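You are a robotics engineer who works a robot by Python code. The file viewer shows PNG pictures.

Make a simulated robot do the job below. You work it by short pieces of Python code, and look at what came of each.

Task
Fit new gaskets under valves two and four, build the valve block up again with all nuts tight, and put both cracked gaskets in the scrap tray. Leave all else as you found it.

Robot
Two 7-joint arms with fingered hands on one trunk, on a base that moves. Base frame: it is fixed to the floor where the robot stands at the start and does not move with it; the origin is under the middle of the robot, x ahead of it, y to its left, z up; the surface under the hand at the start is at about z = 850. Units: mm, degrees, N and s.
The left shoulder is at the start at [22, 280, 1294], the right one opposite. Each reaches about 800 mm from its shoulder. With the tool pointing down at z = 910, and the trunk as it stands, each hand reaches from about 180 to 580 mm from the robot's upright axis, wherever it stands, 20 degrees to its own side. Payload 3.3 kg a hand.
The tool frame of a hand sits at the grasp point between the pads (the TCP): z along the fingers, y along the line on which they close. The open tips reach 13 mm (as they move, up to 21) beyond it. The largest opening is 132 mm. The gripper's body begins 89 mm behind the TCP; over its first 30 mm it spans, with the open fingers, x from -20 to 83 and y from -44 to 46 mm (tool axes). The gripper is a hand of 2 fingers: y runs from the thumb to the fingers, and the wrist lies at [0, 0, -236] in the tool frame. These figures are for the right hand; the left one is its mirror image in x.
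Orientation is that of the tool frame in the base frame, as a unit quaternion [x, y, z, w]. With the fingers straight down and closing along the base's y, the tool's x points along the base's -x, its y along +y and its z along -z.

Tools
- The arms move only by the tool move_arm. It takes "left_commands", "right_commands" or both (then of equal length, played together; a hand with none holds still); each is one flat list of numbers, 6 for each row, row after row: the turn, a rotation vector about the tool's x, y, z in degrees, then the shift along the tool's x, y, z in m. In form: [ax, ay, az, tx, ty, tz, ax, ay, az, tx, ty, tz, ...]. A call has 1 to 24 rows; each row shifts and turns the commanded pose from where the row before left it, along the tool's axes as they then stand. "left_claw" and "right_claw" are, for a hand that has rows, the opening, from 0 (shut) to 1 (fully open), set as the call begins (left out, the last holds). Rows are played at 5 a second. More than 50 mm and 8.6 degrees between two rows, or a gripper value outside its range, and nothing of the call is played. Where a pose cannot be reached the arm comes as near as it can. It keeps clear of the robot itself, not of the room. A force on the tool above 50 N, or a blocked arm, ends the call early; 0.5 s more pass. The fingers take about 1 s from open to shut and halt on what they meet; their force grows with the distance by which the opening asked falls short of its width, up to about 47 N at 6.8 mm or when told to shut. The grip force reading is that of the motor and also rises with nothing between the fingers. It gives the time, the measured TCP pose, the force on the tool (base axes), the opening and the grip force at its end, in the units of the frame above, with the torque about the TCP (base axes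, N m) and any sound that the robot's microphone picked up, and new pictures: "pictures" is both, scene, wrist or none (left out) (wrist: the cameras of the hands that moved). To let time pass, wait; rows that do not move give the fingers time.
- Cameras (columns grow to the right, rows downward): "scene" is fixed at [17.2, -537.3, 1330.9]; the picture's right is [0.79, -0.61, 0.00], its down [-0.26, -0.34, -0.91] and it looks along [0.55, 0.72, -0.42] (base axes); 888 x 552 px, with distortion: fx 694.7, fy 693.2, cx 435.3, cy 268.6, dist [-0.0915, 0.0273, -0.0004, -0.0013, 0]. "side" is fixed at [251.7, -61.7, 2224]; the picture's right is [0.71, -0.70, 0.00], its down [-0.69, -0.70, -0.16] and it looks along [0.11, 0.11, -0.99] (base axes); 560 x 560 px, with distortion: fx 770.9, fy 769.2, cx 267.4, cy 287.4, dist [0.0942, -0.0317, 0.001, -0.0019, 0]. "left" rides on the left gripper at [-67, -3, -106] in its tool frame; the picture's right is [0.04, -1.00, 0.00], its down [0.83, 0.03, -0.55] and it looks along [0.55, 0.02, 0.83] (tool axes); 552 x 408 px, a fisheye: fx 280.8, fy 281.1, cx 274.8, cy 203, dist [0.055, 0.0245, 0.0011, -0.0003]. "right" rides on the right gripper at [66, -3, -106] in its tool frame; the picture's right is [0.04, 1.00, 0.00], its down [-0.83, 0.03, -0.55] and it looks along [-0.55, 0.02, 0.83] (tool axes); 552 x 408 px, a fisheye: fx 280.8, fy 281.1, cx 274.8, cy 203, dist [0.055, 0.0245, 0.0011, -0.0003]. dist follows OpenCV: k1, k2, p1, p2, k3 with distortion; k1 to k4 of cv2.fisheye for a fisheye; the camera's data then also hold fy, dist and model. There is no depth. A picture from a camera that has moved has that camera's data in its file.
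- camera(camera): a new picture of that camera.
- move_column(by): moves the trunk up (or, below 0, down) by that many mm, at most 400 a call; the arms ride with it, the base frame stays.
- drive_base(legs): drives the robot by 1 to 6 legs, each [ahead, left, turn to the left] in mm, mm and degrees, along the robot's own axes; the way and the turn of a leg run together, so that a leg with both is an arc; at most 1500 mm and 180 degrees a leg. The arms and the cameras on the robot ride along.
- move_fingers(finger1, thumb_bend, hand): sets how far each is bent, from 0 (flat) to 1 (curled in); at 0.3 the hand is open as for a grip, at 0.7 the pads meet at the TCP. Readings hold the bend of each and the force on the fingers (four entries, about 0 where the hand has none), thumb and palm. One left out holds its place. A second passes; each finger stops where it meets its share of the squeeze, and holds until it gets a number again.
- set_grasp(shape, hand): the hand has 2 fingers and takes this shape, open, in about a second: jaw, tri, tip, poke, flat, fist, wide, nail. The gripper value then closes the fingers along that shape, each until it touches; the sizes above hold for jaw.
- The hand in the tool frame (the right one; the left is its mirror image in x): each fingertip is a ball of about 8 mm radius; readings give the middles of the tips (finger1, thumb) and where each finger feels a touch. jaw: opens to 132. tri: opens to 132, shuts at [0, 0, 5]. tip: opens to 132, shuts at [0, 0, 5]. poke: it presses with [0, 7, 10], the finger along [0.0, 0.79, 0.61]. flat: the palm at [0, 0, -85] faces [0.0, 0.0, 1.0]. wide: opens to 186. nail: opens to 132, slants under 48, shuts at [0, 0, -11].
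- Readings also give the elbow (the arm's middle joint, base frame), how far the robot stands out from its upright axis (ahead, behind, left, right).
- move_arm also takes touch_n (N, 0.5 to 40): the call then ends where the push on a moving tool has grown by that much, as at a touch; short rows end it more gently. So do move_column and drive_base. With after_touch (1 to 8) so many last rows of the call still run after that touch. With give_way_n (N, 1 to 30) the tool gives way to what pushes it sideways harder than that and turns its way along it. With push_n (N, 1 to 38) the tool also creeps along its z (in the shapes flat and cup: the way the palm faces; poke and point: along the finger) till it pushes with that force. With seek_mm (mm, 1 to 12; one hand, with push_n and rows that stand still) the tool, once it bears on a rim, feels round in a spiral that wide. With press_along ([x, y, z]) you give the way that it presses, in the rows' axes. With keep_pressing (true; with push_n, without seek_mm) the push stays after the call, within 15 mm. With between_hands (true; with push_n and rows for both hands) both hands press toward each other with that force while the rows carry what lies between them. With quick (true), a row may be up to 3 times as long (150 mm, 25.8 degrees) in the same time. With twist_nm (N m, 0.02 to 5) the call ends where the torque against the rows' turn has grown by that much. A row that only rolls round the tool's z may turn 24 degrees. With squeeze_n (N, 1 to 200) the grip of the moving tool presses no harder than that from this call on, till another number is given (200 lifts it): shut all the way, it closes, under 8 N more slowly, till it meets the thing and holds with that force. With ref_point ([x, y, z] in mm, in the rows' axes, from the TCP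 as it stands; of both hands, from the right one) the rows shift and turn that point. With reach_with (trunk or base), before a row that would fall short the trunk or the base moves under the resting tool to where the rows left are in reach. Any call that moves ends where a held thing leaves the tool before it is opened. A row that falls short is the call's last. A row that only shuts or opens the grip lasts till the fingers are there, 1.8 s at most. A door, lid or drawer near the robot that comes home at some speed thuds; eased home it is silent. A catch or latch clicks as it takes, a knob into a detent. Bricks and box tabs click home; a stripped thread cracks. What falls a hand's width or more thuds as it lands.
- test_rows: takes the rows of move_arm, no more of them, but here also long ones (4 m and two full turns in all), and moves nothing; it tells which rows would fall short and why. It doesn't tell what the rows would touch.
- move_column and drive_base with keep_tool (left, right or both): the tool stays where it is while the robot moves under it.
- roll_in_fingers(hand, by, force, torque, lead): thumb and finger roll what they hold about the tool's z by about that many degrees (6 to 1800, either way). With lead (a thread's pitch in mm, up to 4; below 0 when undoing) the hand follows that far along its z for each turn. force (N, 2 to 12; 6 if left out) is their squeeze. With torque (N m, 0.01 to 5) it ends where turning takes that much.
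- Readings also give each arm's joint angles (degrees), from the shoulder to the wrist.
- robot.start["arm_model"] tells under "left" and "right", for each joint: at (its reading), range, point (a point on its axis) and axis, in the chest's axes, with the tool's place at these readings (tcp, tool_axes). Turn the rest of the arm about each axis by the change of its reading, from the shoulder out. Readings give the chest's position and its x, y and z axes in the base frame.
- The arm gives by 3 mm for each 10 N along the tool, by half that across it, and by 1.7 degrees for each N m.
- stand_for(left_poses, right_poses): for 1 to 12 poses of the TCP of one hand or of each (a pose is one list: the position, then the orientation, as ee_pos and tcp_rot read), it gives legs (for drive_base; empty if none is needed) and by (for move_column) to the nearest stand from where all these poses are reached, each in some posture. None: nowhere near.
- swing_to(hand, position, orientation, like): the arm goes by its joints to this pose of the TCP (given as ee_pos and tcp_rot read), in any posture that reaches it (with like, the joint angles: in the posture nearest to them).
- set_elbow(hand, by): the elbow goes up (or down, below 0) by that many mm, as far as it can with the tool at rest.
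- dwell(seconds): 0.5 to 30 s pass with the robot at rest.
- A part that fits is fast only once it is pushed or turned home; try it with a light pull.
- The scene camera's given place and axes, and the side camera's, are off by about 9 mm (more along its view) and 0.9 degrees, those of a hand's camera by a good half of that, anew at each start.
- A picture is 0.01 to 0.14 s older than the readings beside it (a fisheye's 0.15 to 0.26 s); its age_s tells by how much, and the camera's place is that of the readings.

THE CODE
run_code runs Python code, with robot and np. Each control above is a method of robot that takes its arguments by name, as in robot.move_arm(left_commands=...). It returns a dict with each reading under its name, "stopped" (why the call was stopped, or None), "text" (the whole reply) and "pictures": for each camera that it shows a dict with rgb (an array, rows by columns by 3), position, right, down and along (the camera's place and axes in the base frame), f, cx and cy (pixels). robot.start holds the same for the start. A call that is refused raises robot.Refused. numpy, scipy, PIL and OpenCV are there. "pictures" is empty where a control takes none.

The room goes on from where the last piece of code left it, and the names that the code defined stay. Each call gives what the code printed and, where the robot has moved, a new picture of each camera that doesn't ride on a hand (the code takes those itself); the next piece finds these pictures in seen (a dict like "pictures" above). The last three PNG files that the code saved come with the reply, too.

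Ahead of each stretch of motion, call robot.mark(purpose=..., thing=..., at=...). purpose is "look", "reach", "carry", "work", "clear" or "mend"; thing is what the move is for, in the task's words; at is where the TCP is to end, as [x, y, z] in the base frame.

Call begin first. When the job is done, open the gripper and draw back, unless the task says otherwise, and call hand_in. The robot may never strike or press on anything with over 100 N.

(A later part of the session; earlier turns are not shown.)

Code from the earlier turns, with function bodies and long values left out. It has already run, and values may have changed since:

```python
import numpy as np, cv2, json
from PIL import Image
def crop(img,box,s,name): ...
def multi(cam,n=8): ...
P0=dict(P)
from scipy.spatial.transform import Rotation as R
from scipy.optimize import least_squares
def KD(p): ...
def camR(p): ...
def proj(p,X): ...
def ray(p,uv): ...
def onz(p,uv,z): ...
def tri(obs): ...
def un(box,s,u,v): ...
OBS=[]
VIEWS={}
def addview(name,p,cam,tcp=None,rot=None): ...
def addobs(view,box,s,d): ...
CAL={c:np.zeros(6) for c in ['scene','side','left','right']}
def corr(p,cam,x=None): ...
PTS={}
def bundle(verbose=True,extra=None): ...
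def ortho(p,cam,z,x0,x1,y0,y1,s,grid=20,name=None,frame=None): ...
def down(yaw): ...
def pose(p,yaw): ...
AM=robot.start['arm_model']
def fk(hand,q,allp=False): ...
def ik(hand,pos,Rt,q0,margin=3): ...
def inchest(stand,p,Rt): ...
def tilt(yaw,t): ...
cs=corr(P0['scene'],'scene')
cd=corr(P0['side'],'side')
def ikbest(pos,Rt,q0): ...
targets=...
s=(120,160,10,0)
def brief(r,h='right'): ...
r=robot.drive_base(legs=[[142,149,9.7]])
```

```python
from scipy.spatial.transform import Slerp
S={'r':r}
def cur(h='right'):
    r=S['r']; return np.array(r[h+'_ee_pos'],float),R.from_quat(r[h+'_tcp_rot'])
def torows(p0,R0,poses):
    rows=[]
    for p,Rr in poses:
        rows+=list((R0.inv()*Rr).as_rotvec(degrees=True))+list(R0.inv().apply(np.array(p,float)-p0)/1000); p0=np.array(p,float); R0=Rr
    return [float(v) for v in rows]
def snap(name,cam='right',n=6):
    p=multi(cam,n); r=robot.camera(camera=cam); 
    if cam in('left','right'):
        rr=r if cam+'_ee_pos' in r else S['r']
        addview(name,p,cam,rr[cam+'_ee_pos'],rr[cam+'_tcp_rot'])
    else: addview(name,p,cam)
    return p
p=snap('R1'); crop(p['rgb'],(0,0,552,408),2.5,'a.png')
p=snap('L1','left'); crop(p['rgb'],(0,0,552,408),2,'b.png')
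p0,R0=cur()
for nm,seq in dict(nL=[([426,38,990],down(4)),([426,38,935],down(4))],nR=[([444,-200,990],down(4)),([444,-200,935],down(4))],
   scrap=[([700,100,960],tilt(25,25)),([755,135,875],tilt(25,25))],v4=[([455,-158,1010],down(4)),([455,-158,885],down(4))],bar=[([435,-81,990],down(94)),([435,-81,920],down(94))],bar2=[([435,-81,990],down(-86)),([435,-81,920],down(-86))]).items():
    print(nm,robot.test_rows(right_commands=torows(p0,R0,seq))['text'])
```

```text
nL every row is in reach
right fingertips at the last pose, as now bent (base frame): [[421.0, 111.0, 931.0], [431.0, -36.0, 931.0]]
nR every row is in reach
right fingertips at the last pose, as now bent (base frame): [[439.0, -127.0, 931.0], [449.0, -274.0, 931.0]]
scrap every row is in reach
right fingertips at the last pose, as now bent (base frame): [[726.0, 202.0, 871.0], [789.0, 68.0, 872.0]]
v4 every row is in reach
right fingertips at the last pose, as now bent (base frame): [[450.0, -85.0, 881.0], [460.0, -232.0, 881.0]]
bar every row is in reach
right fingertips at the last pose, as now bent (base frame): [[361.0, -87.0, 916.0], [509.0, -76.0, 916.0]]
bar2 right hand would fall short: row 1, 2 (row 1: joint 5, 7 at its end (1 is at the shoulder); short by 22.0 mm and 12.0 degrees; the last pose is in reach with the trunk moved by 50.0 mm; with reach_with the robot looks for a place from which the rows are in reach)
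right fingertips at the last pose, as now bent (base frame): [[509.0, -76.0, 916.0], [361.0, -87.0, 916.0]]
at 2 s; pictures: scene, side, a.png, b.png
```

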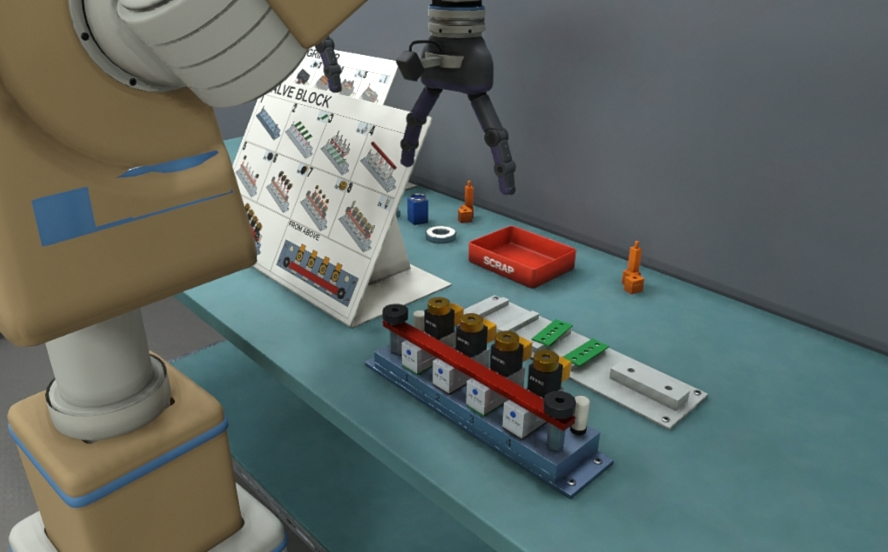

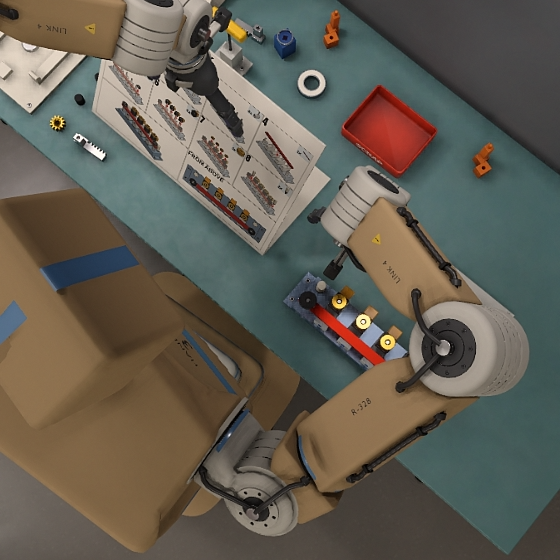

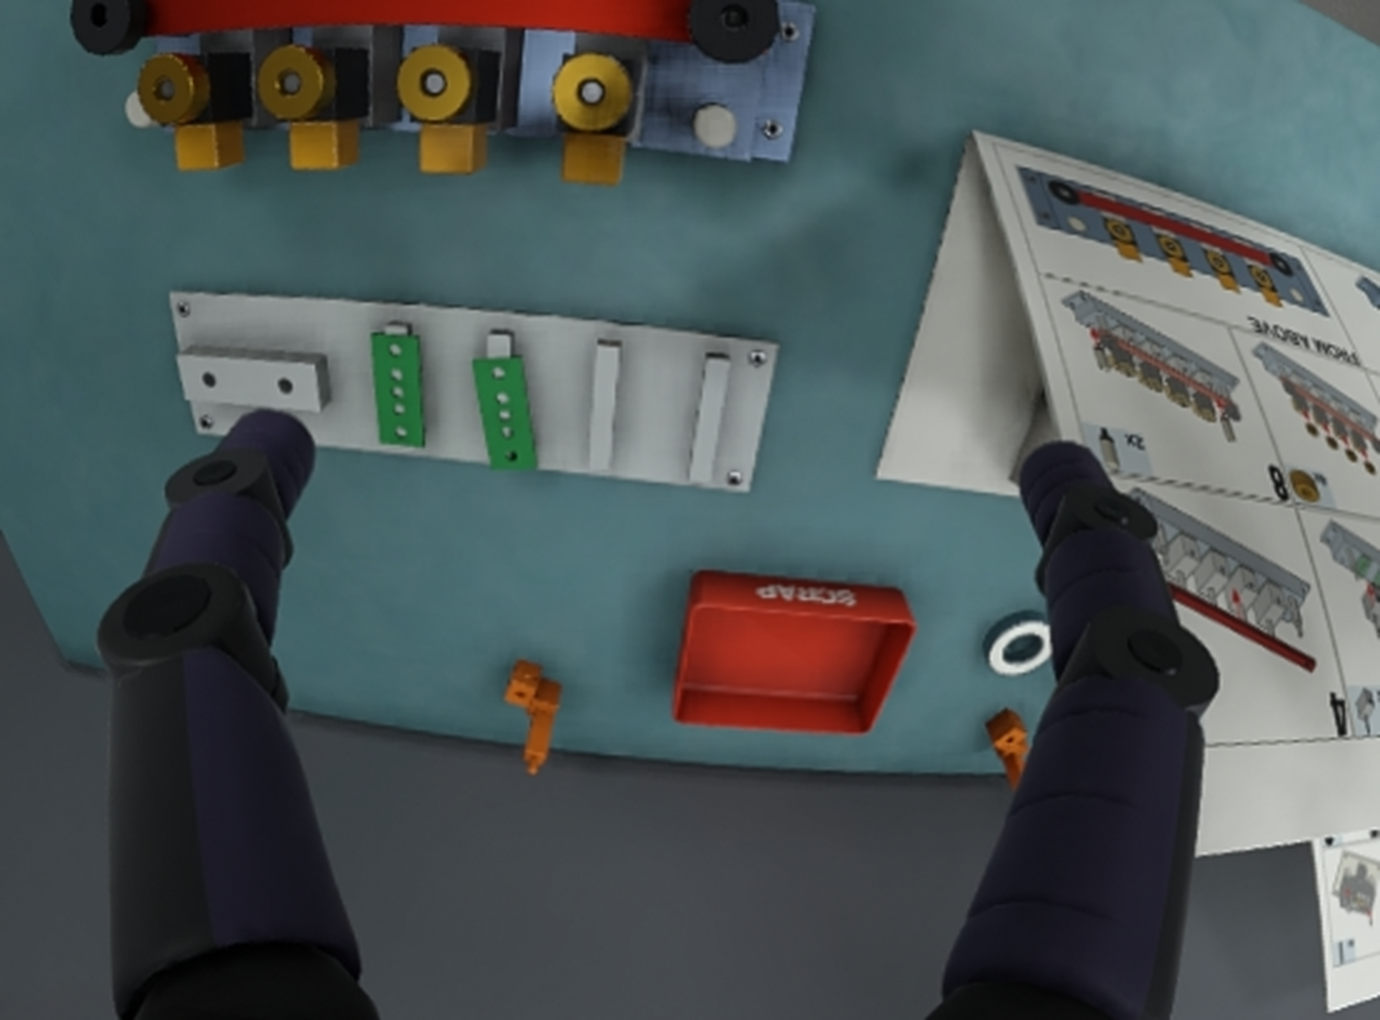

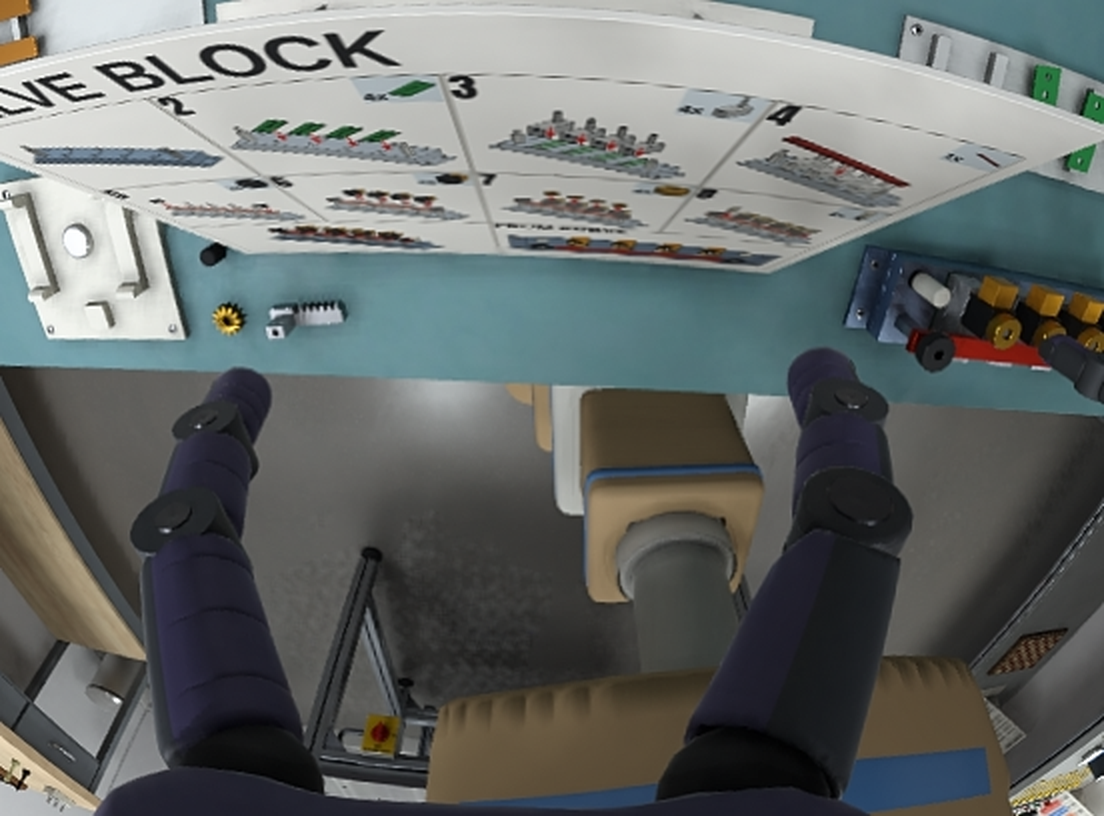

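```python
addobs('R1',(0,0),2.5,dict(nL=(735,17),nR=(103,14),c1=(593,91),c2=(435,83),c3=(291,83),c4=(166,89),sL=(714,126),bLf=(789,30),bLr=(771,128),tRf=(183,308),tRr=(206,421),tLf=(757,357),tLr=(734,478),hR=(209,379),hL=(286,385),
  gB0=(395,349),gB1=(397,374),gB2=(398,391),gB3=(399,408),gB4=(402,432),gA0=(499,372),gA1=(502,398),gA2=(504,415),gA3=(507,432),gA4=(511,456)))
addobs('L1',(0,0),2,dict(nL=(936,353),c1=(1005,332),sL=(941,297),bLr=(875,264),bLf=(860,314),tLr=(916,29)))
bundle()
print(VIEWS['R1']['tcp'],VIEWS['R1']['p']['position'])
crop(VIEWS['L1']['p']['rgb'],(0,30,240,110),6,'a.png')
crop(VIEWS['L1']['p']['rgb'],(230,30,470,110),6,'b.png')
crop(VIEWS['R1']['p']['rgb'],(400,50,552,290),5,'c.png')
```

```text
scene [-0.46  2.28 -3.   -0.39  1.58  0.39]
side [-3.37 -6.56 -2.35  0.19 -0.35  0.53]
left [ 3.5   2.1  -2.31 -0.1   0.37  0.21]
right [ 4.36  0.57  4.83  0.14 -0.22  0.29]
scene rms 0.21 []
side rms 0.18 []
L0 rms 0.42 [('nR', array([-1.8,  0.4]))]
R0 rms 0.3 []
R1 rms 0.25 []
L1 rms 0.39 [('nL', array([1. , 0.1]))]
bLf [419.9  64.4 863.7]; bLr [463.7  67.  862. ]; bRf [ 441.  -229.4  859.7]; bRr [ 484.6 -226.6  859.9]; c1 [461.   -2.2 956. ]; c2 [464.9 -54.1 955.7]; c3 [ 468.4 -106.1  955.6]; c4 [ 472.  -157.9  955.9]; d1 [416.1  -3.6 907. ]; d2 [419.9 -55.8 906.9]; d3 [ 423.5 -107.8  906.6]; d4 [ 426.4 -160.3  907.2]; gA0 [603.1 -40.4 870.3]; gA1 [617.  -37.5 870.7]; gA2 [626.6 -35.5 870.6]; gA3 [636.3 -33.3 870.9]; gA4 [650.2 -30.2 871. ]; gB0 [599.2 -95.9 870. ]; gB1 [613.6 -95.1 870.3]; gB2 [623.3 -94.4 870.2]; gB3 [633.1 -93.7 870.1]; gB4 [647.4 -92.5 870.2]; hL [ 627.9 -159.   872.8]; hR [ 631.2 -208.9  872.9]; kLf [407.   52.5 883.7]; kLr [477.7  58.2 882.4]; kRr [ 497.3 -216.2  882.3]; nL [428.1  37.5 940.4]; nR [ 444.9 -201.4  939.4]; pLf [406.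   72.5 860.1]; pLr [475.8  78.  863.4]; pRf [ 428.3 -239.8  857.8]; pRr [ 498.4 -236.4  858.4]; sL [465.6  40.  920.7]; sR [ 482.2 -199.3  921.2]; tLf [574.3  87.1 861. ]; tLr [646.2  92.5 859.6]; tRf [ 596.9 -231.4  859. ]; tRr [ 669.2 -226.6  856.5]; [ 516.7   37.  1092.1] [ 453.2   22.1 1198.9]
at 2 s; pictures: a.png, b.png, c.png
```

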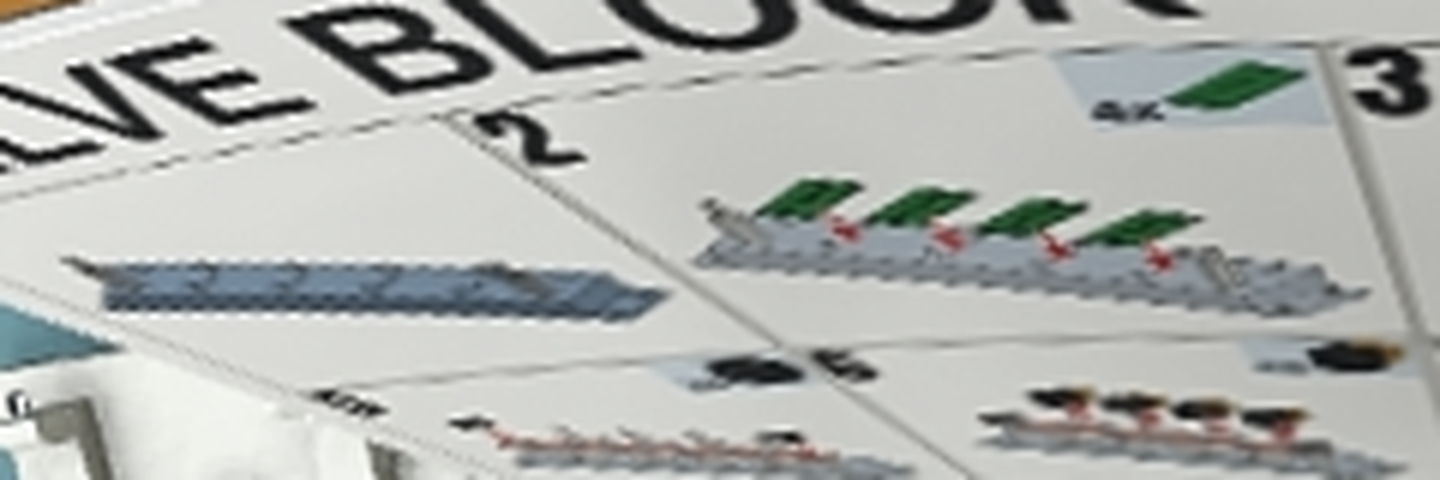

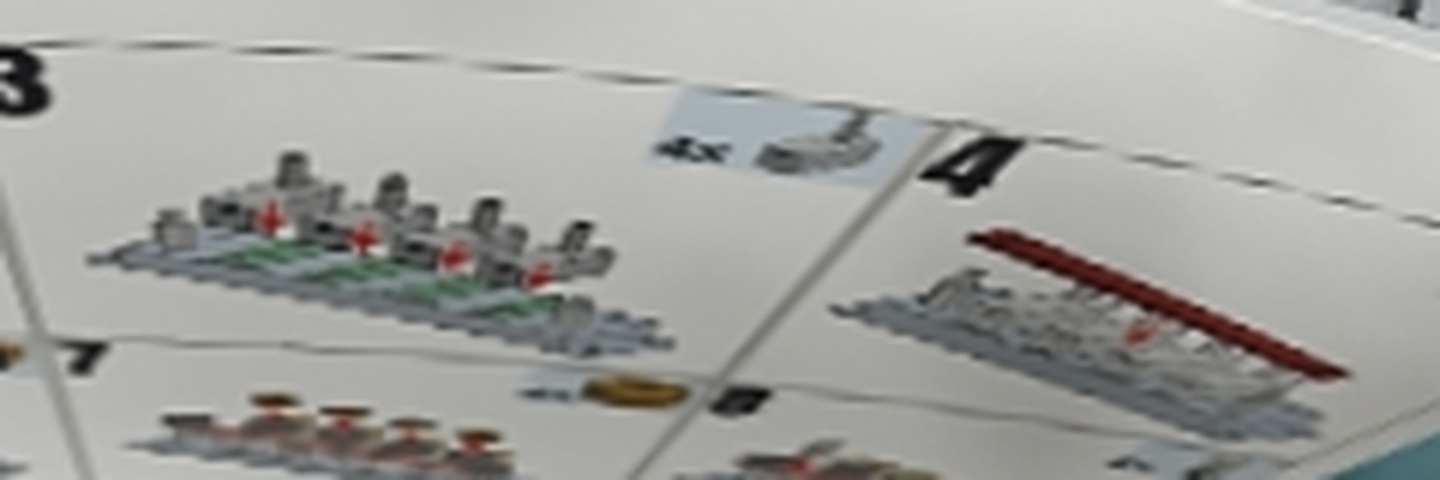

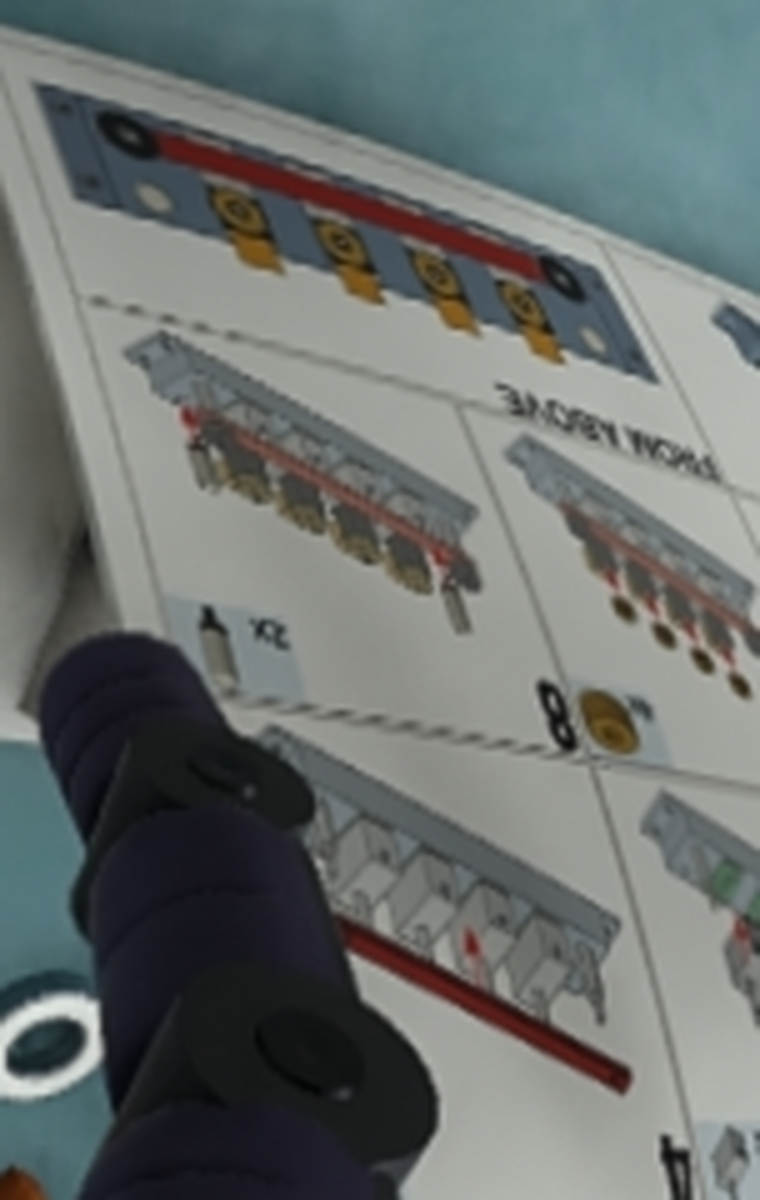

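```python
def path(p0,R0,wps,vmax=35,wmax=8,blend=25,ease=True,end=None):
    """wps: list of (pos,Rot). rounded corners, eased ends"""
    P=[np.array(p0,float)]+[np.array(w[0],float) for w in wps]; Rs=[R0]+[w[1] for w in wps]
    dp=[];dr=[]
    def seg(i,t): return P[i]+(P[i+1]-P[i])*t, Rs[i]*R.from_rotvec((Rs[i].inv()*Rs[i+1]).as_rotvec()*t)
    L=[max(np.linalg.norm(P[i+1]-P[i]),1e-6) for i in range(len(P)-1)]
    b=[0]+[min(blend,L[i-1]/2,L[i]/2) for i in range(1,len(P)-1)]+[0]
    for i in range(len(P)-1):
        for t in np.linspace(b[i]/L[i],1-b[i+1]/L[i],40): a,c=seg(i,t); dp.append(a); dr.append(c)
        if i<len(P)-2:
            A,RA=seg(i,1-b[i+1]/L[i]); B,RB=seg(i+1,b[i+1]/L[i+1])
            for t in np.linspace(0,1,20)[1:-1]:
                dp.append((1-t)**2*A+2*t*(1-t)*P[i+1]+t*t*B); dr.append(RA*R.from_rotvec((RA.inv()*RB).as_rotvec()*t))
    dp=np.array(dp); dr=R.concatenate(dr)
    c=np.r_[0,np.cumsum(np.maximum(np.linalg.norm(np.diff(dp,axis=0),axis=1)/vmax,np.degrees((dr[:-1].inv()*dr[1:]).magnitude())/wmax)+1e-9)]
    T=c[-1]
    if ease:
        n=max(1,int(np.ceil(T+1))); w=np.ones(n)
        if n>=3: w[0]=.55; w[-1]=.45
    else: n=max(1,int(np.ceil(T))); w=np.ones(n)
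    s=np.cumsum(w)/w.sum()*T; s[-1]=T
    sl=Slerp(c,dr)
    return [(np.array([np.interp(x,c,dp[:,k]) for k in range(3)]),sl(min(x,T))) for x in s]
LOG=[]
def go(wps,gap=None,claw=None,vmax=35,wmax=8,blend=25,still=0,ease=True,start=None,quiet=False,**kw):
    p0,R0=start if start else S.get('cmd') or cur()
    poses=path(p0,R0,wps,vmax,wmax,blend,ease); poses+= [poses[-1]]*still
    rows=torows(p0,R0,poses)
    if gap is not None: claw=gap/132
    for k in range(0,len(rows),144):
        a=dict(right_commands=rows[k:k+144],**kw)
        if claw is not None: a['right_claw']=float(claw)
        r=robot.move_arm(**a); S['r']=r; LOG.append(r)
        if r['stopped']: break
    S['cmd']=None if (r['stopped'] or 'push_n' in kw or 'give_way_n' in kw) else poses[-1]
    if not quiet: brief(r)
    return r
robot.mark(purpose='reach',thing='left clamp nut of the valve block',at=[428,37.5,975])
r=robot.set_grasp(shape='tip',hand='right'); S['r']=r
r=go([([428,37.5,975],down(-40))],gap=44)
print(r['text'])
p=snap('R2'); crop(p['rgb'],(0,0,552,408),2.5,'a.png')
p=multi('scene'); crop(p['rgb'],(320,120,520,390),4.5,'b.png'); SC2=p
```

```text
t 5.9 stop None pos [427.4, 35.9, 975.9] rot [ -0.23   0.   -39.88] F [-0.4, 0.0, -0.2] M [-0.01, -0.01, 0.02] gap 44.1 grip 0.0 q [112.0, 16.9, -120.7, 129.9, -58.8, 1.4, 157.1]
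t: 5.9
left_ee_pos: [494.3, 344.8, 1157.2]
left_tcp_rot: [-0.082, 0.997, 0.001, -0.001]
left_contact_force: [-0.3, -1.0, 0.3]
left_moment: [0.04, -0.01, -0.03]
left_finger_gap: 132.1
left_finger_force: 0.0
left_shape: jaw
left_bend: [0.3, 0.3]
left_finger forces: [0.1, 0.0, 0.0, 0.1, 0.0, 0.0]
left_fingertips: [[-0.5, 73.7, 6.0], [-0.5, -75.1, 5.9]]
left_joint angles: [136.6, 5.1, -123.1, 92.7, -59.9, 44.5, -94.0]
left_elbow: [311.8, 477.6, 1494.3]
right_ee_pos: [427.4, 35.9, 975.9]
right_tcp_rot: [0.341, 0.94, -0.002, 0.0]
right_contact_force: [-0.4, 0.0, -0.2]
right_moment: [-0.01, -0.01, 0.02]
right_finger_gap: 44.1
right_finger_force: 0.0
right_shape: tip
right_bend: [0.57, 0.57]
right_finger forces: [0.0, 0.0, 0.0, 0.0, 0.0, 0.1]
right_fingertips: [[0.3, 29.0, 5.3], [0.3, -31.0, 5.5]]
right_joint angles: [112.0, 16.9, -120.7, 129.9, -58.8, 1.4, 157.1]
right_elbow: [471.1, -130.5, 1387.9]
right joints allow a turn about the tool's z of: [10.0, -330.0]
trunk travel left (down, up): [-575.0, 186.0]
robot x, y, heading: [130.4, 159.8, 9.3]
stands out: [482.0, 295.0, 347.0, 414.0]
chest position: [133.9, 161.4, 1293.8]
chest axes: [[0.9864, 0.1643, -0.0108], [-0.1643, 0.9864, 0.0003], [0.0107, 0.0015, 0.9999]]
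at 6 s; pictures: scene, side, a.png, b.png
```

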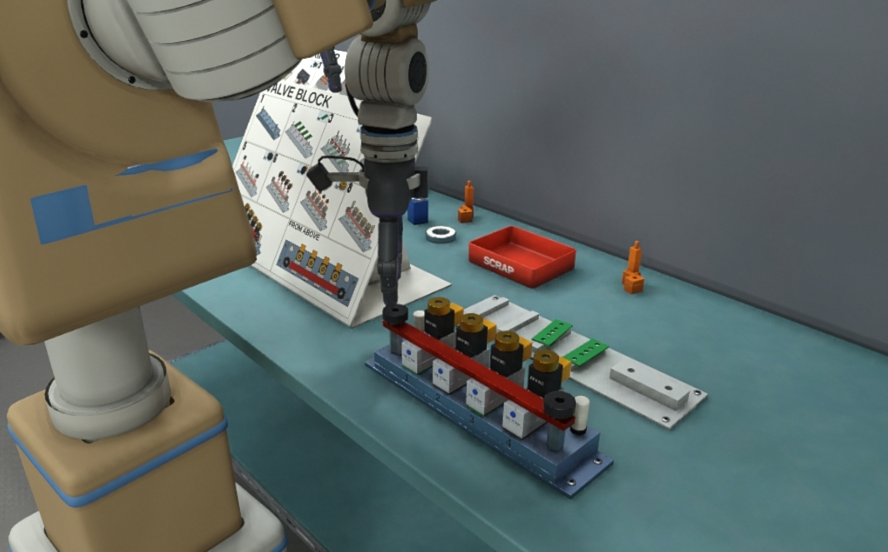

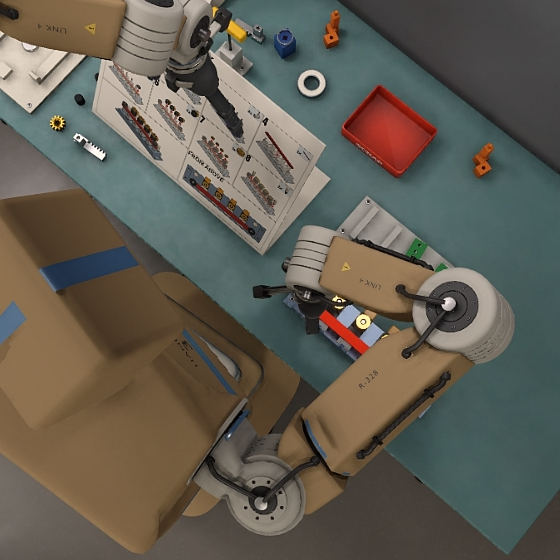

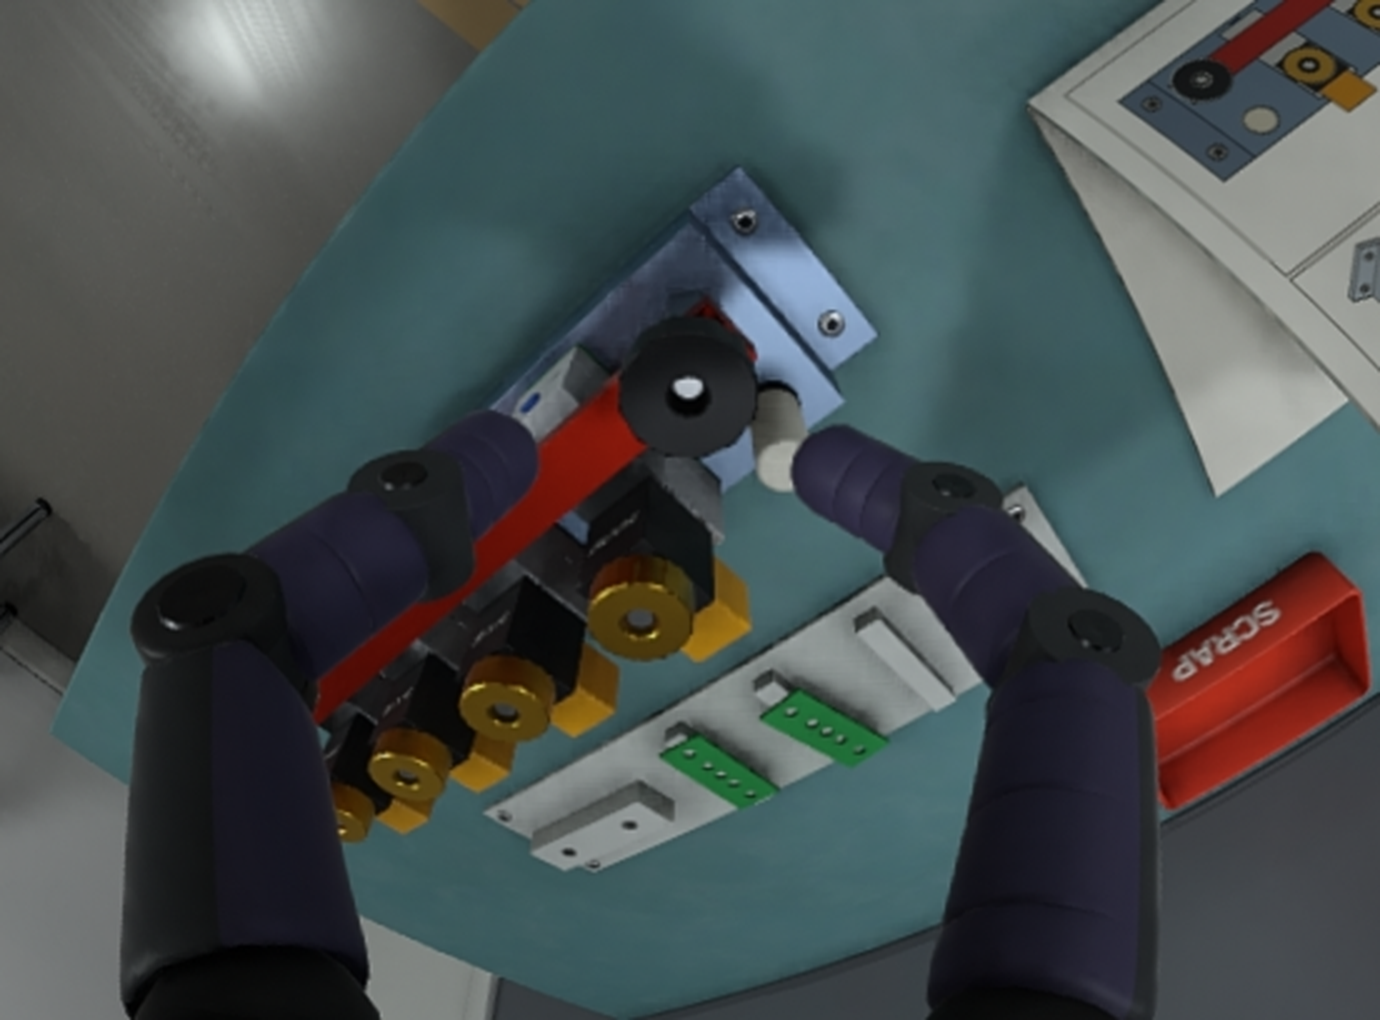

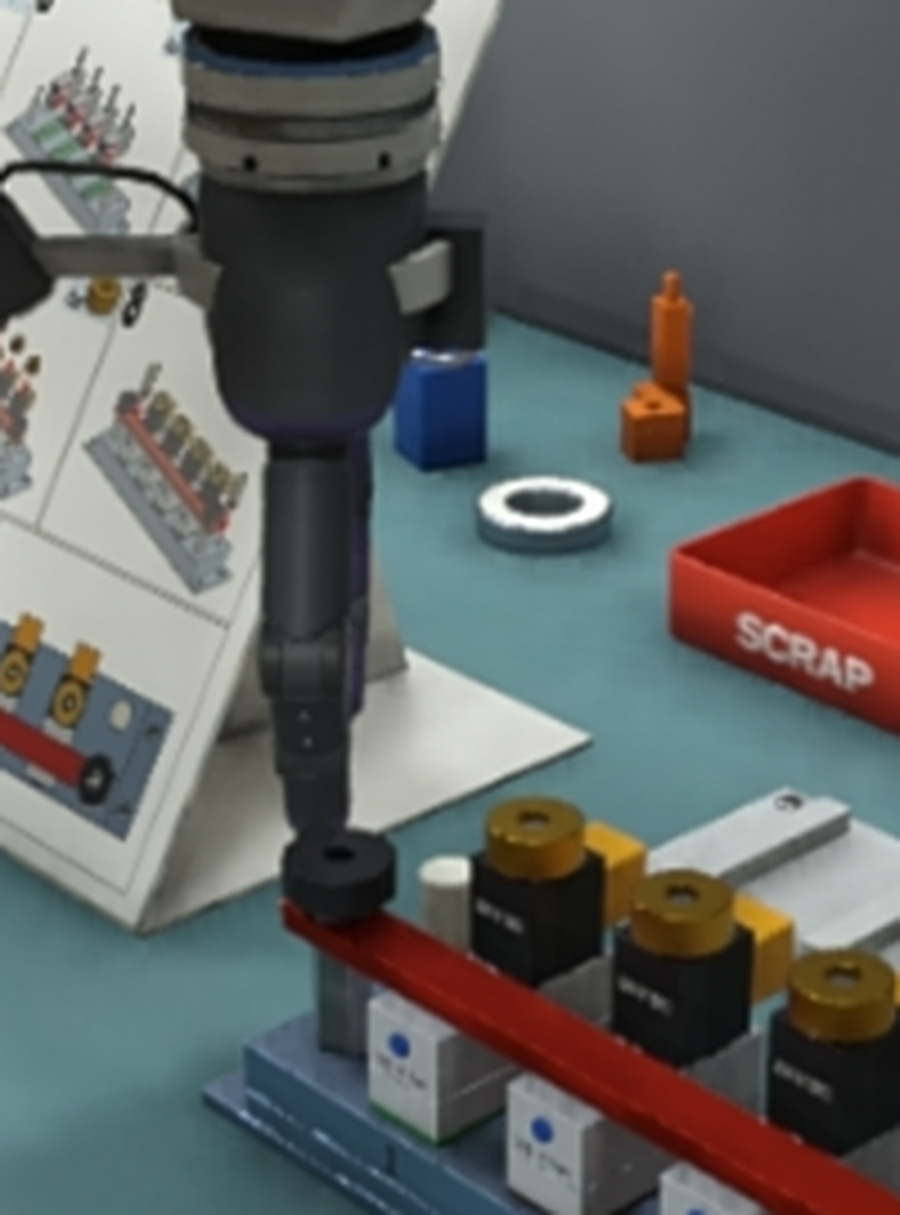

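```python
addobs('R2',(0,0),2.5,dict(nL=(688,394),c1=(640,618),c2=(506,710),c3=(406,776),bLf=(745,220),bLr=(831,323),pLf=(741,167),pLr=(878,335),kLr=(845,401),sL=(781,466),
 gA0=(791,712),gA1=(813,724),gA2=(826,732),gA3=(839,739),gA4=(860,749),gB0=(689,752),gB1=(709,766),gB2=(720,774),gB3=(732,782),gB4=(750,795),hL=(630,824),hR=(569,852),tRf=(504,816),tRr=(594,863),tLf=(1016,513),d1=(532,402)))
bundle()
def overlay(p,cam,box,s,curves,name,pts=()):
    q=corr(p,cam); im=np.array(Image.fromarray(p['rgb']).crop(box).resize((int((box[2]-box[0])*s),int((box[3]-box[1])*s)),Image.LANCZOS))
    for c in curves:
        col=(0,255,255)
        if isinstance(c,tuple): c,col=c
        uv=(proj(q,c)-box[:2]+.5)*s-.5
        cv2.polylines(im,[np.round(uv*16).astype(np.int32)],False,col,1,cv2.LINE_AA,4)
    for x in pts:
        uv=((proj(q,x)-box[:2]+.5)*s-.5)[0]; cv2.drawMarker(im,tuple(int(round(v)) for v in uv),(255,0,255),cv2.MARKER_CROSS,10,1)
    if name: Image.fromarray(im).save(name)
    return im
def circ(c,r): t=np.linspace(0,2*np.pi,60); return np.array(c,float)+np.c_[r*np.cos(t),r*np.sin(t),0*t]
def ball(p,cam,c,r):
    d=np.array(c)-corr(p,cam)['position']; d/=np.linalg.norm(d); a=np.cross(d,[0,0,1]); a/=np.linalg.norm(a); b=np.cross(d,a); t=np.linspace(0,2*np.pi,60)[:,None]
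    return c+r*(a*np.cos(t)+b*np.sin(t))
V=VIEWS['R2']; tips=[V['tcp']+V['rot'].apply(t) for t in S['r']['right_fingertips']]
overlay(V['p'],'right',(120,100,420,290),4.5,[ball(V['p'],'right',t,8) for t in tips]+[circ(PTS['nL'],15),circ(PTS['nL']-[0,0,12],15),circ(PTS['c1'],12)],'a.png')
overlay(SC2,'scene',(350,240,470,380),8,[ball(SC2,'scene',t,8) for t in tips]+[circ(PTS['nL'],15),circ(PTS['nL']-[0,0,12],15),circ(PTS['c1'],12)],'b.png');
```

```text
scene [ 1.17  1.5   0.01 -0.45  1.59  0.27]
side [-2.59 -6.84 -3.22  0.32 -0.34  0.5 ]
left [ 2.1   0.49 -3.23  0.13  0.33  0.08]
right [ 5.68  2.31  7.72  0.03 -0.27  0.14]
scene rms 0.28 [('tRr', array([ 0.3, -1.5]))]
side rms 0.19 []
L0 rms 0.52 [('nR', array([-1.8,  0.4])), ('sL', array([ 1.2, -0. ]))]
R0 rms 0.3 []
R1 rms 0.24 []
L1 rms 0.49 [('nL', array([1.2, 0. ]))]
R2 rms 0.25 []
bLf [423.3  66.2 861.4]; bLr [467.2  68.9 859.9]; bRf [ 444.7 -228.4  858.6]; bRr [ 488.3 -225.5  858.6]; c1 [464.2  -0.8 954.2]; c2 [468.3 -52.8 954.1]; c3 [ 471.8 -104.9  954.4]; c4 [ 475.5 -156.6  954.6]; d1 [418.3  -4.1 907.2]; d2 [423.1 -54.8 905.6]; d3 [ 426.9 -106.7  905.4]; d4 [ 429.9 -159.2  905.9]; gA0 [607.  -38.9 868.8]; gA1 [621.  -35.8 868.9]; gA2 [630.5 -34.  868.9]; gA3 [640.1 -31.8 869. ]; gA4 [654.7 -28.5 868.4]; gB0 [603.1 -94.5 868.3]; gB1 [617.7 -93.6 868.6]; gB2 [627.1 -93.1 868.7]; gB3 [636.9 -92.4 868.6]; gB4 [651.1 -91.3 869.1]; hL [ 631.8 -157.6  871.7]; hR [ 635.1 -207.6  872.2]; kLf [410.4  54.1 881.8]; kLr [481.2  60.3 884.4]; kRr [ 501.  -215.1  881.1]; nL [431.4  38.9 938.7]; nR [ 448.5 -200.1  938.2]; pLf [409.9  74.8 857.3]; pLr [479.4  79.8 861.1]; pRf [ 432.  -238.8  856.6]; pRr [ 502.1 -235.3  857.2]; sL [468.9  40.8 919.4]; sR [ 485.8 -198.1  920.1]; tLf [578.5  89.4 857.7]; tLr [650.2  94.3 857.7]; tRf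 [ 600.9 -230.2  857.8]; tRr [ 672.9 -225.3  856.5];
at 6 s; pictures: a.png, b.png
```

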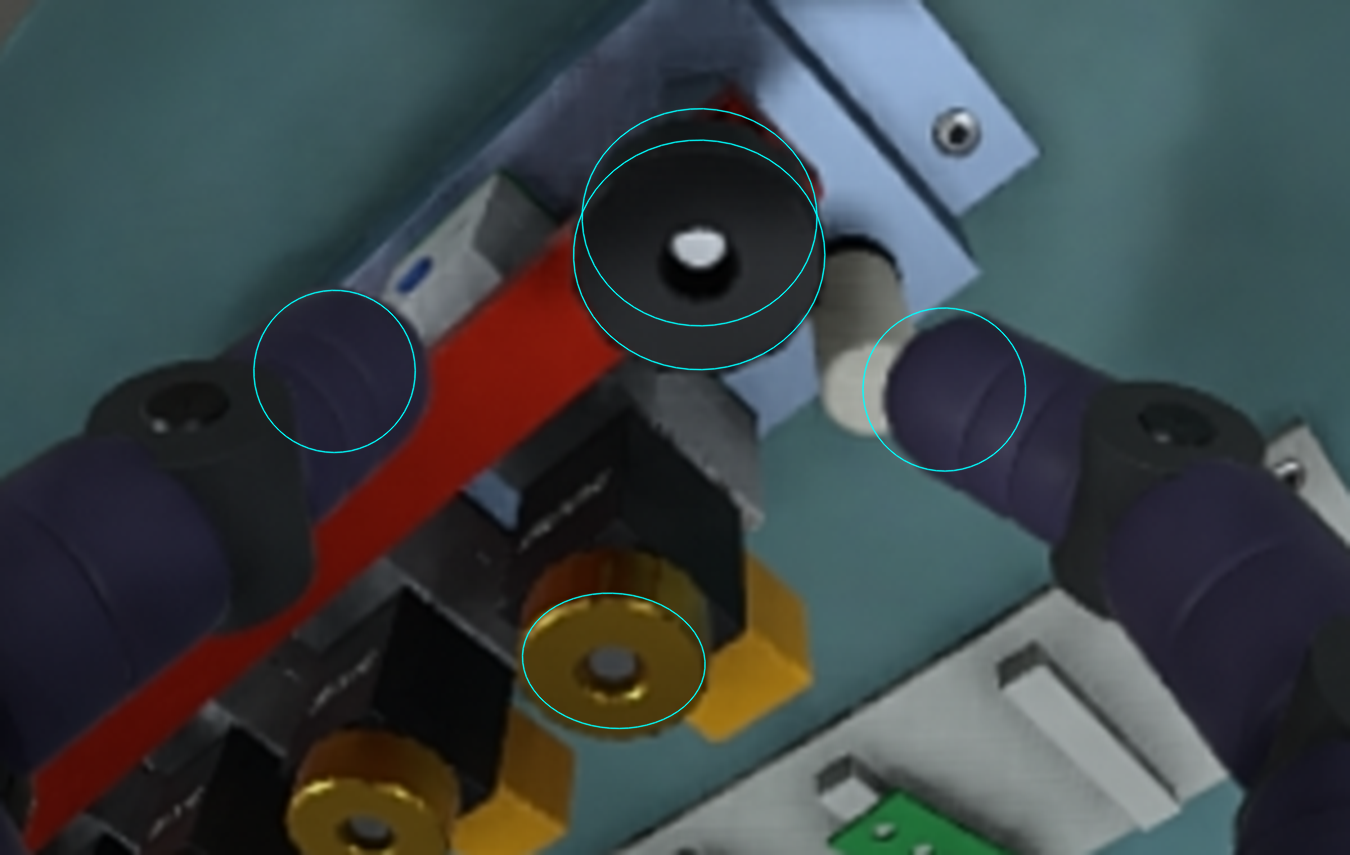

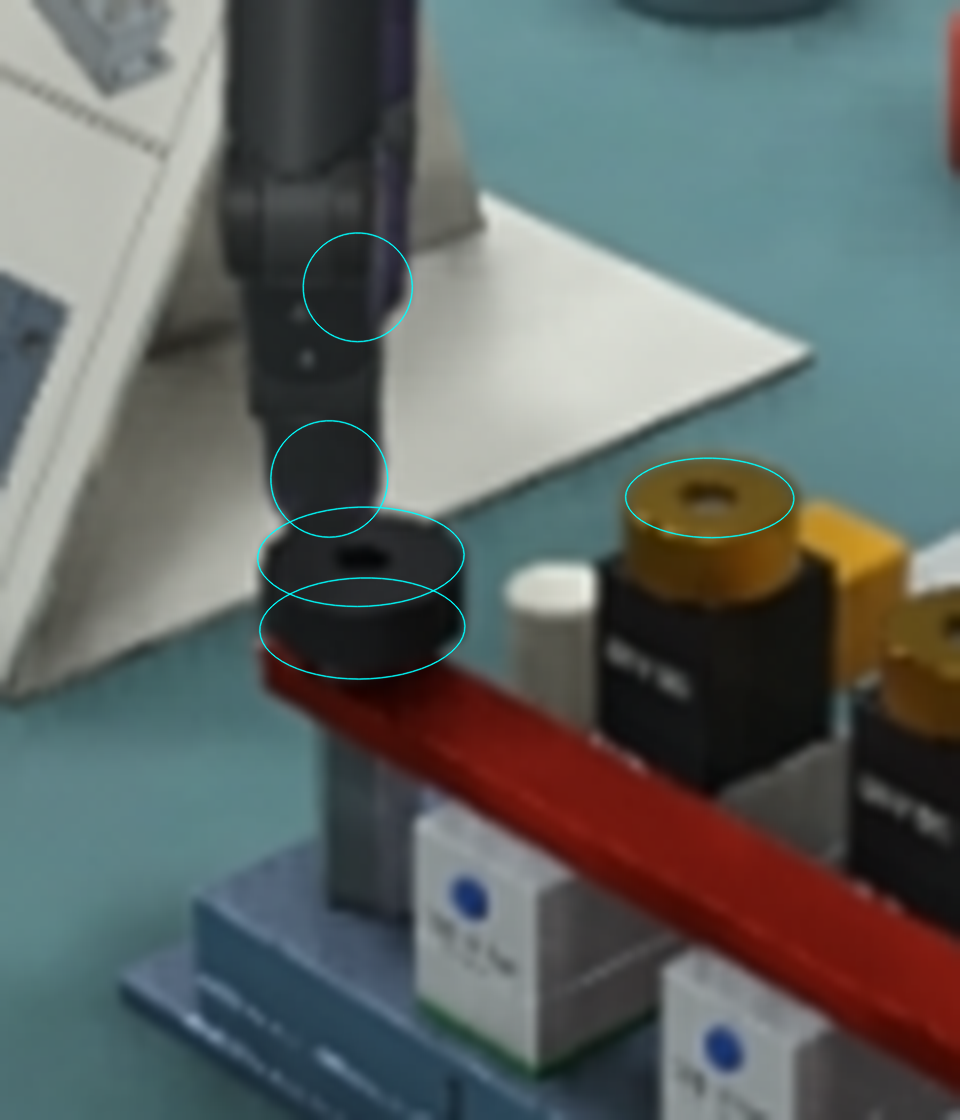

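```python
KNOWN=[] # (view, world xyz, uv, sigma)
def addtips(view,box,s,uvs,sig=1.0,tipsT=None):
    V=VIEWS[view]
    for t,uv in zip(tipsT or S['r']['right_fingertips'],uvs): KNOWN.append((view,V['tcp']+V['rot'].apply(t),un(box,s,*uv),sig))
addtips('R2',(120,100),4.5,[(964,395),(352,370)],0.7)
addtips('R1',(0,0),2.5,[(1061,481),(272,450)],1.5,tipsT=[[0.2,73.7,5.0],[0.8,-73.8,5.1]])
DV={}
def vcam(v,x=None,d=None):
    V=VIEWS[v]; q=corr(V['p'],V['cam'],x)
    d=DV.get(v) if d is None else d
    if d is not None and V['tcp'] is not None:
        Rd=R.from_rotvec(np.radians(d[3:])); q=dict(q)
        q['position']=V['tcp']+d[:3]+Rd.apply(q['position']-V['tcp'])
        for k in('right','down','along'): q[k]=Rd.apply(q[k])
    return q
def bundle(verbose=True,show=None,sp=0.6,sr=0.12):
    names=sorted({k for v,k,uv in OBS if len({vv for vv,kk,_ in OBS if kk==k})>=2})
    cams=list(CAL); hv=[v for v in VIEWS if VIEWS[v]['tcp'] is not None and any(o[0]==v for o in OBS)]
    X0=[PTS[k] if k in PTS else tri([(vcam(v),uv) for v,kk,uv in OBS if kk==k])[0] for k in names]
    n0=24+6*len(hv)
    x0=np.r_[np.concatenate([CAL[c] for c in cams]),np.concatenate([DV.get(v,np.zeros(6)) for v in hv]),np.ravel(X0)]
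    byv={v:([names.index(k) for vv,k,uv in OBS if vv==v and k in names],np.array([uv for vv,k,uv in OBS if vv==v and k in names])) for v in VIEWS}
    def f(x,ret=False):
        X=x[n0:].reshape(-1,3); res=[]; out={}
        for v,(ix,uv) in byv.items():
            if not ix: continue
            i=cams.index(VIEWS[v]['cam']); d=x[24+6*hv.index(v):30+6*hv.index(v)] if v in hv else None
            e=proj(vcam(v,x[6*i:6*i+6],d),X[ix])-uv
            out[v]=e; res.append(e.ravel()/0.35)
            if d is not None: k=2 if v in('R0','L0') else 1; res.append(d/np.array([sp]*3+[sr]*3)/k)
        kn=[]
        for v,W,uv,sg in KNOWN:
            c=VIEWS[v]['cam']; i=cams.index(c); e=proj(corr(VIEWS[v]['p'],c,x[6*i:6*i+6]),W)[0]-uv; kn.append(e); res.append(e/sg)
        if ret: return out,kn
        for i,c in enumerate(cams):
            s=np.array([5,5,8,.55,.55,.55]) if c in('scene','side') else np.array([3,3,4,.33,.33,.33])
            res.append(x[6*i:6*i+6]/s)
        return np.concatenate(res)
    s=least_squares(f,x0,loss='soft_l1',f_scale=2,max_nfev=25)
    for i,c in enumerate(cams): CAL[c]=s.x[6*i:6*i+6]
    for i,v in enumerate(hv): DV[v]=s.x[24+6*i:30+6*i]
    for j,k in enumerate(names): PTS[k]=s.x[n0+3*j:n0+3+3*j]
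    if verbose:
        for c in cams: print(c,CAL[c])
        out,kn=f(s.x,True)
        for v,e in out.items():
            print(v,'rms',np.sqrt((e**2).mean()).round(2),DV.get(v),[(names[j],ee.round(1)) for j,ee in zip(byv[v][0],e) if np.abs(ee).max()>1])
        print('known',np.round(kn,1).tolist())
        for k in names:
            if show is None or k in show: print(k,PTS[k].round(1),end='; ')
bundle()
```

```text
scene [ 4.85  3.08 -0.35 -0.46  1.35  0.11]
side [-1.71 -4.63 -2.06  0.33 -0.35  0.23]
left [ 5.32  0.37 -3.9  -0.02  0.08 -0.09]
right [ 3.51  1.77  8.32  0.04 -0.04 -0.08]
scene rms 0.26 None [('tRr', array([ 0.3, -1.5]))]
side rms 0.19 None []
L0 rms 0.32 [-0.04 -0.7  -1.07  0.17 -0.05 -0.08] [('sL', array([1.1, 0.1]))]
R0 rms 0.28 [ 0.62 -0.16 -0.19 -0.13 -0.02  0.05] []
R1 rms 0.23 [-0.79  0.43  0.31  0.05  0.04 -0.05] []
L1 rms 0.24 [ 0.03  0.01  0.33 -0.03  0.01  0.03] []
R2 rms 0.23 [ 0.45 -0.22 -0.32 -0.05  0.02  0.  ] []
known [[-0.5, 0.1], [-0.6, 1.0], [2.2, -3.1], [4.6, -3.1]]
bLf [422.4  64.9 860.8]; bLr [466.4  67.7 859. ]; bRf [ 445.3 -229.9  857.8]; bRr [ 488.9 -226.7  857.7]; c1 [463.8  -2.2 953.1]; c2 [468.  -54.1 953. ]; c3 [ 471.7 -106.2  953.4]; c4 [ 475.6 -157.8  953.5]; d1 [417.9  -5.7 905.9]; d2 [422.8 -56.6 904.7]; d3 [ 426.8 -108.4  904.5]; d4 [ 430.2 -160.8  905.1]; gA0 [606.7 -39.5 867.7]; gA1 [620.8 -36.3 867.8]; gA2 [630.2 -34.4 867.8]; gA3 [639.8 -32.2 867.9]; gA4 [654.4 -28.8 867.2]; gB0 [603.1 -95.1 867.2]; gB1 [617.7 -94.1 867.5]; gB2 [627.1 -93.5 867.6]; gB3 [636.8 -92.8 867.6]; gB4 [651.  -91.6 868.1]; hL [ 632.1 -158.   870.7]; hR [ 635.6 -207.9  871.1]; kLf [410.   52.9 880.3]; kLr [480.7  59.  882.7]; kRr [ 501.6 -216.2  880.2]; nL [430.8  37.4 937.5]; nR [ 448.8 -201.6  937.3]; pLf [409.2  73.3 855.8]; pLr [479.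   78.7 858.9]; pRf [ 432.7 -240.4  855.8]; pRr [ 502.8 -236.3  856.3]; sL [468.3  39.5 918.4]; sR [ 486.3 -199.3  919.1]; tLf [577.7  88.8 856.5]; tLr [649.3  93.8 856.9]; tRf [ 601.5 -230.7  856.9]; tRr [ 673.4 -225.4  855.5];
at 6 s; pictures: none, as the robot has not moved
```

```python
def toolplane(view,uv,axis,val):
    V=VIEWS[view]; q=corr(V['p'],V['cam']); o=V['rot'].inv().apply(q['position']-V['tcp']); d=V['rot'].inv().apply(ray(q,uv)[0]); return o+d*(val-o[axis])/d[axis]
for nm,uv,x in [('th DIP',(403,476),9.5),('th DIP out',(349,480),9),('th PIP',(200,598),11),('th PIP out',(133,625),10),('f DIP',(953,487),9.5),('f DIP out',(1001,497),9),('f PIP',(1097,630),11),('f PIP out',(1159,650),10)]:
    print(nm,toolplane('R2',un((0,0),2.5,*uv),0,x))
for nm,uv,x in [('th DIP',(218,472),9.5),('th PIP',(167,605),11),('f DIP',(1112,511),9.5),('f PIP',(1155,652),11)]:
    print('open',nm,toolplane('R1',un((0,0),2.5,*uv),0,x))
# block frame
a=PTS['nL']-PTS['nR']; YAW=np.degrees(np.arctan2(a[1],a[0]))-90; print('yaw',YAW)
RB=R.from_euler('z',YAW,degrees=True); OB=np.r_[((PTS['nL']+PTS['nR'])/2)[:2],0]+RB.apply([16,0,0])
def B(u,v=None,z=None):
    X=np.array(u,float) if v is None else np.array([u,v,z],float); return OB+RB.apply(X)
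def Bi(X): return RB.inv().apply(np.array(X)-OB)
for k in PTS: print(k,Bi(PTS[k]).round(1),end='; ')
def box(u0,u1,v0,v1,z0,z1):
    c=np.array([[u0,v0],[u1,v0],[u1,v1],[u0,v1],[u0,v0]],float); out=[]
    def dense(a): return np.concatenate([np.linspace(a[i],a[i+1],8) for i in range(len(a)-1)])
    out+=[B(dense(np.c_[c,np.full(5,z)])) for z in (z0,z1)]
    out+=[B(np.linspace([*q,z0],[*q,z1],4)) for q in c[:4]]
    return out
M=box(-35,35,-138,138,856,880)+box(-25,-7,-130,130,912,918)
for v in (78,26,-26,-78): M+=box(-31,31,v-12,v+12,882,912)+box(1,27,v-13,v+13,912,943)+[circ(B(14,v,953.3),12)]
overlay(P0['scene'],'scene',(350,280,630,510),5,M,'a.png'); overlay(VIEWS['R2']['p'],'right',(120,60,370,340),4.5,M,'b.png');
```

```text
th DIP [  9.5  -38.55 -16.53]
th DIP out [  9.   -47.1  -17.22]
th PIP [ 11.   -53.96 -47.13]
th PIP out [ 10.   -61.56 -51.7 ]
f DIP [  9.5   42.5  -14.48]
f DIP out [  9.    50.08 -15.96]
f PIP [ 11.    49.81 -47.49]
f PIP out [ 10.    57.84 -50.14]
open th DIP [  9.5  -69.67 -20.09]
open th PIP [ 11.   -57.08 -51.17]
open f DIP [  9.5   64.89 -22.26]
open f PIP [ 11.    53.28 -53.22]
yaw 4.3197931388276345
bLr [ 21.9 147.4 859. ]; bRf [ -21.6 -147.8  857.8]; bRr [  22.1 -147.9  857.7]; c1 [ 14.   77.8 953.1]; c2 [ 14.3  25.8 953. ]; c3 [ 14.  -26.4 953.4]; c4 [ 14.  -78.2 953.5]; d1 [-32.1  77.8 905.9]; d2 [-31.   26.6 904.7]; d3 [-30.9 -25.3 904.5]; d4 [-31.5 -77.8 905.1]; gA0 [153.7  29.9 867.7]; gA1 [167.9  32.  867.8]; gA2 [177.5  33.2 867.8]; gA3 [187.2  34.7 867.9]; gA4 [202.   37.  867.2]; gB0 [145.9 -25.2 867.2]; gB1 [160.5 -25.4 867.5]; gB2 [169.9 -25.5 867.6]; gB3 [179.7 -25.5 867.6]; gB4 [193.9 -25.4 868.1]; hL [170.  -90.2 870.7]; hR [ 169.8 -140.2  871.1]; kLf [-35.6 136.8 880.3]; kLr [ 35.4 137.6 882.7]; kRr [  35.5 -138.3  880.2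]; nL [-16.  119.8 937.5]; nR [ -16.  -119.8  937.3]; pLf [-34.8 157.3 855.8]; pLr [ 35.2 157.3 858.9]; pRf [ -35.  -157.3  855.8]; pRr [  35.2 -158.5  856.3]; sL [ 21.6 119.1 918.4]; sR [  21.5 -120.4  919.1]; tLr [206.1 159.6 856.9]; tRf [ 134.1 -160.4  856.9]; tRr [ 206.2 -160.5  855.5]; bLf [-22.2 147.9 860.8]; tLf [134.4 160.  856.5];
at 6 s; pictures: a.png, b.png
```

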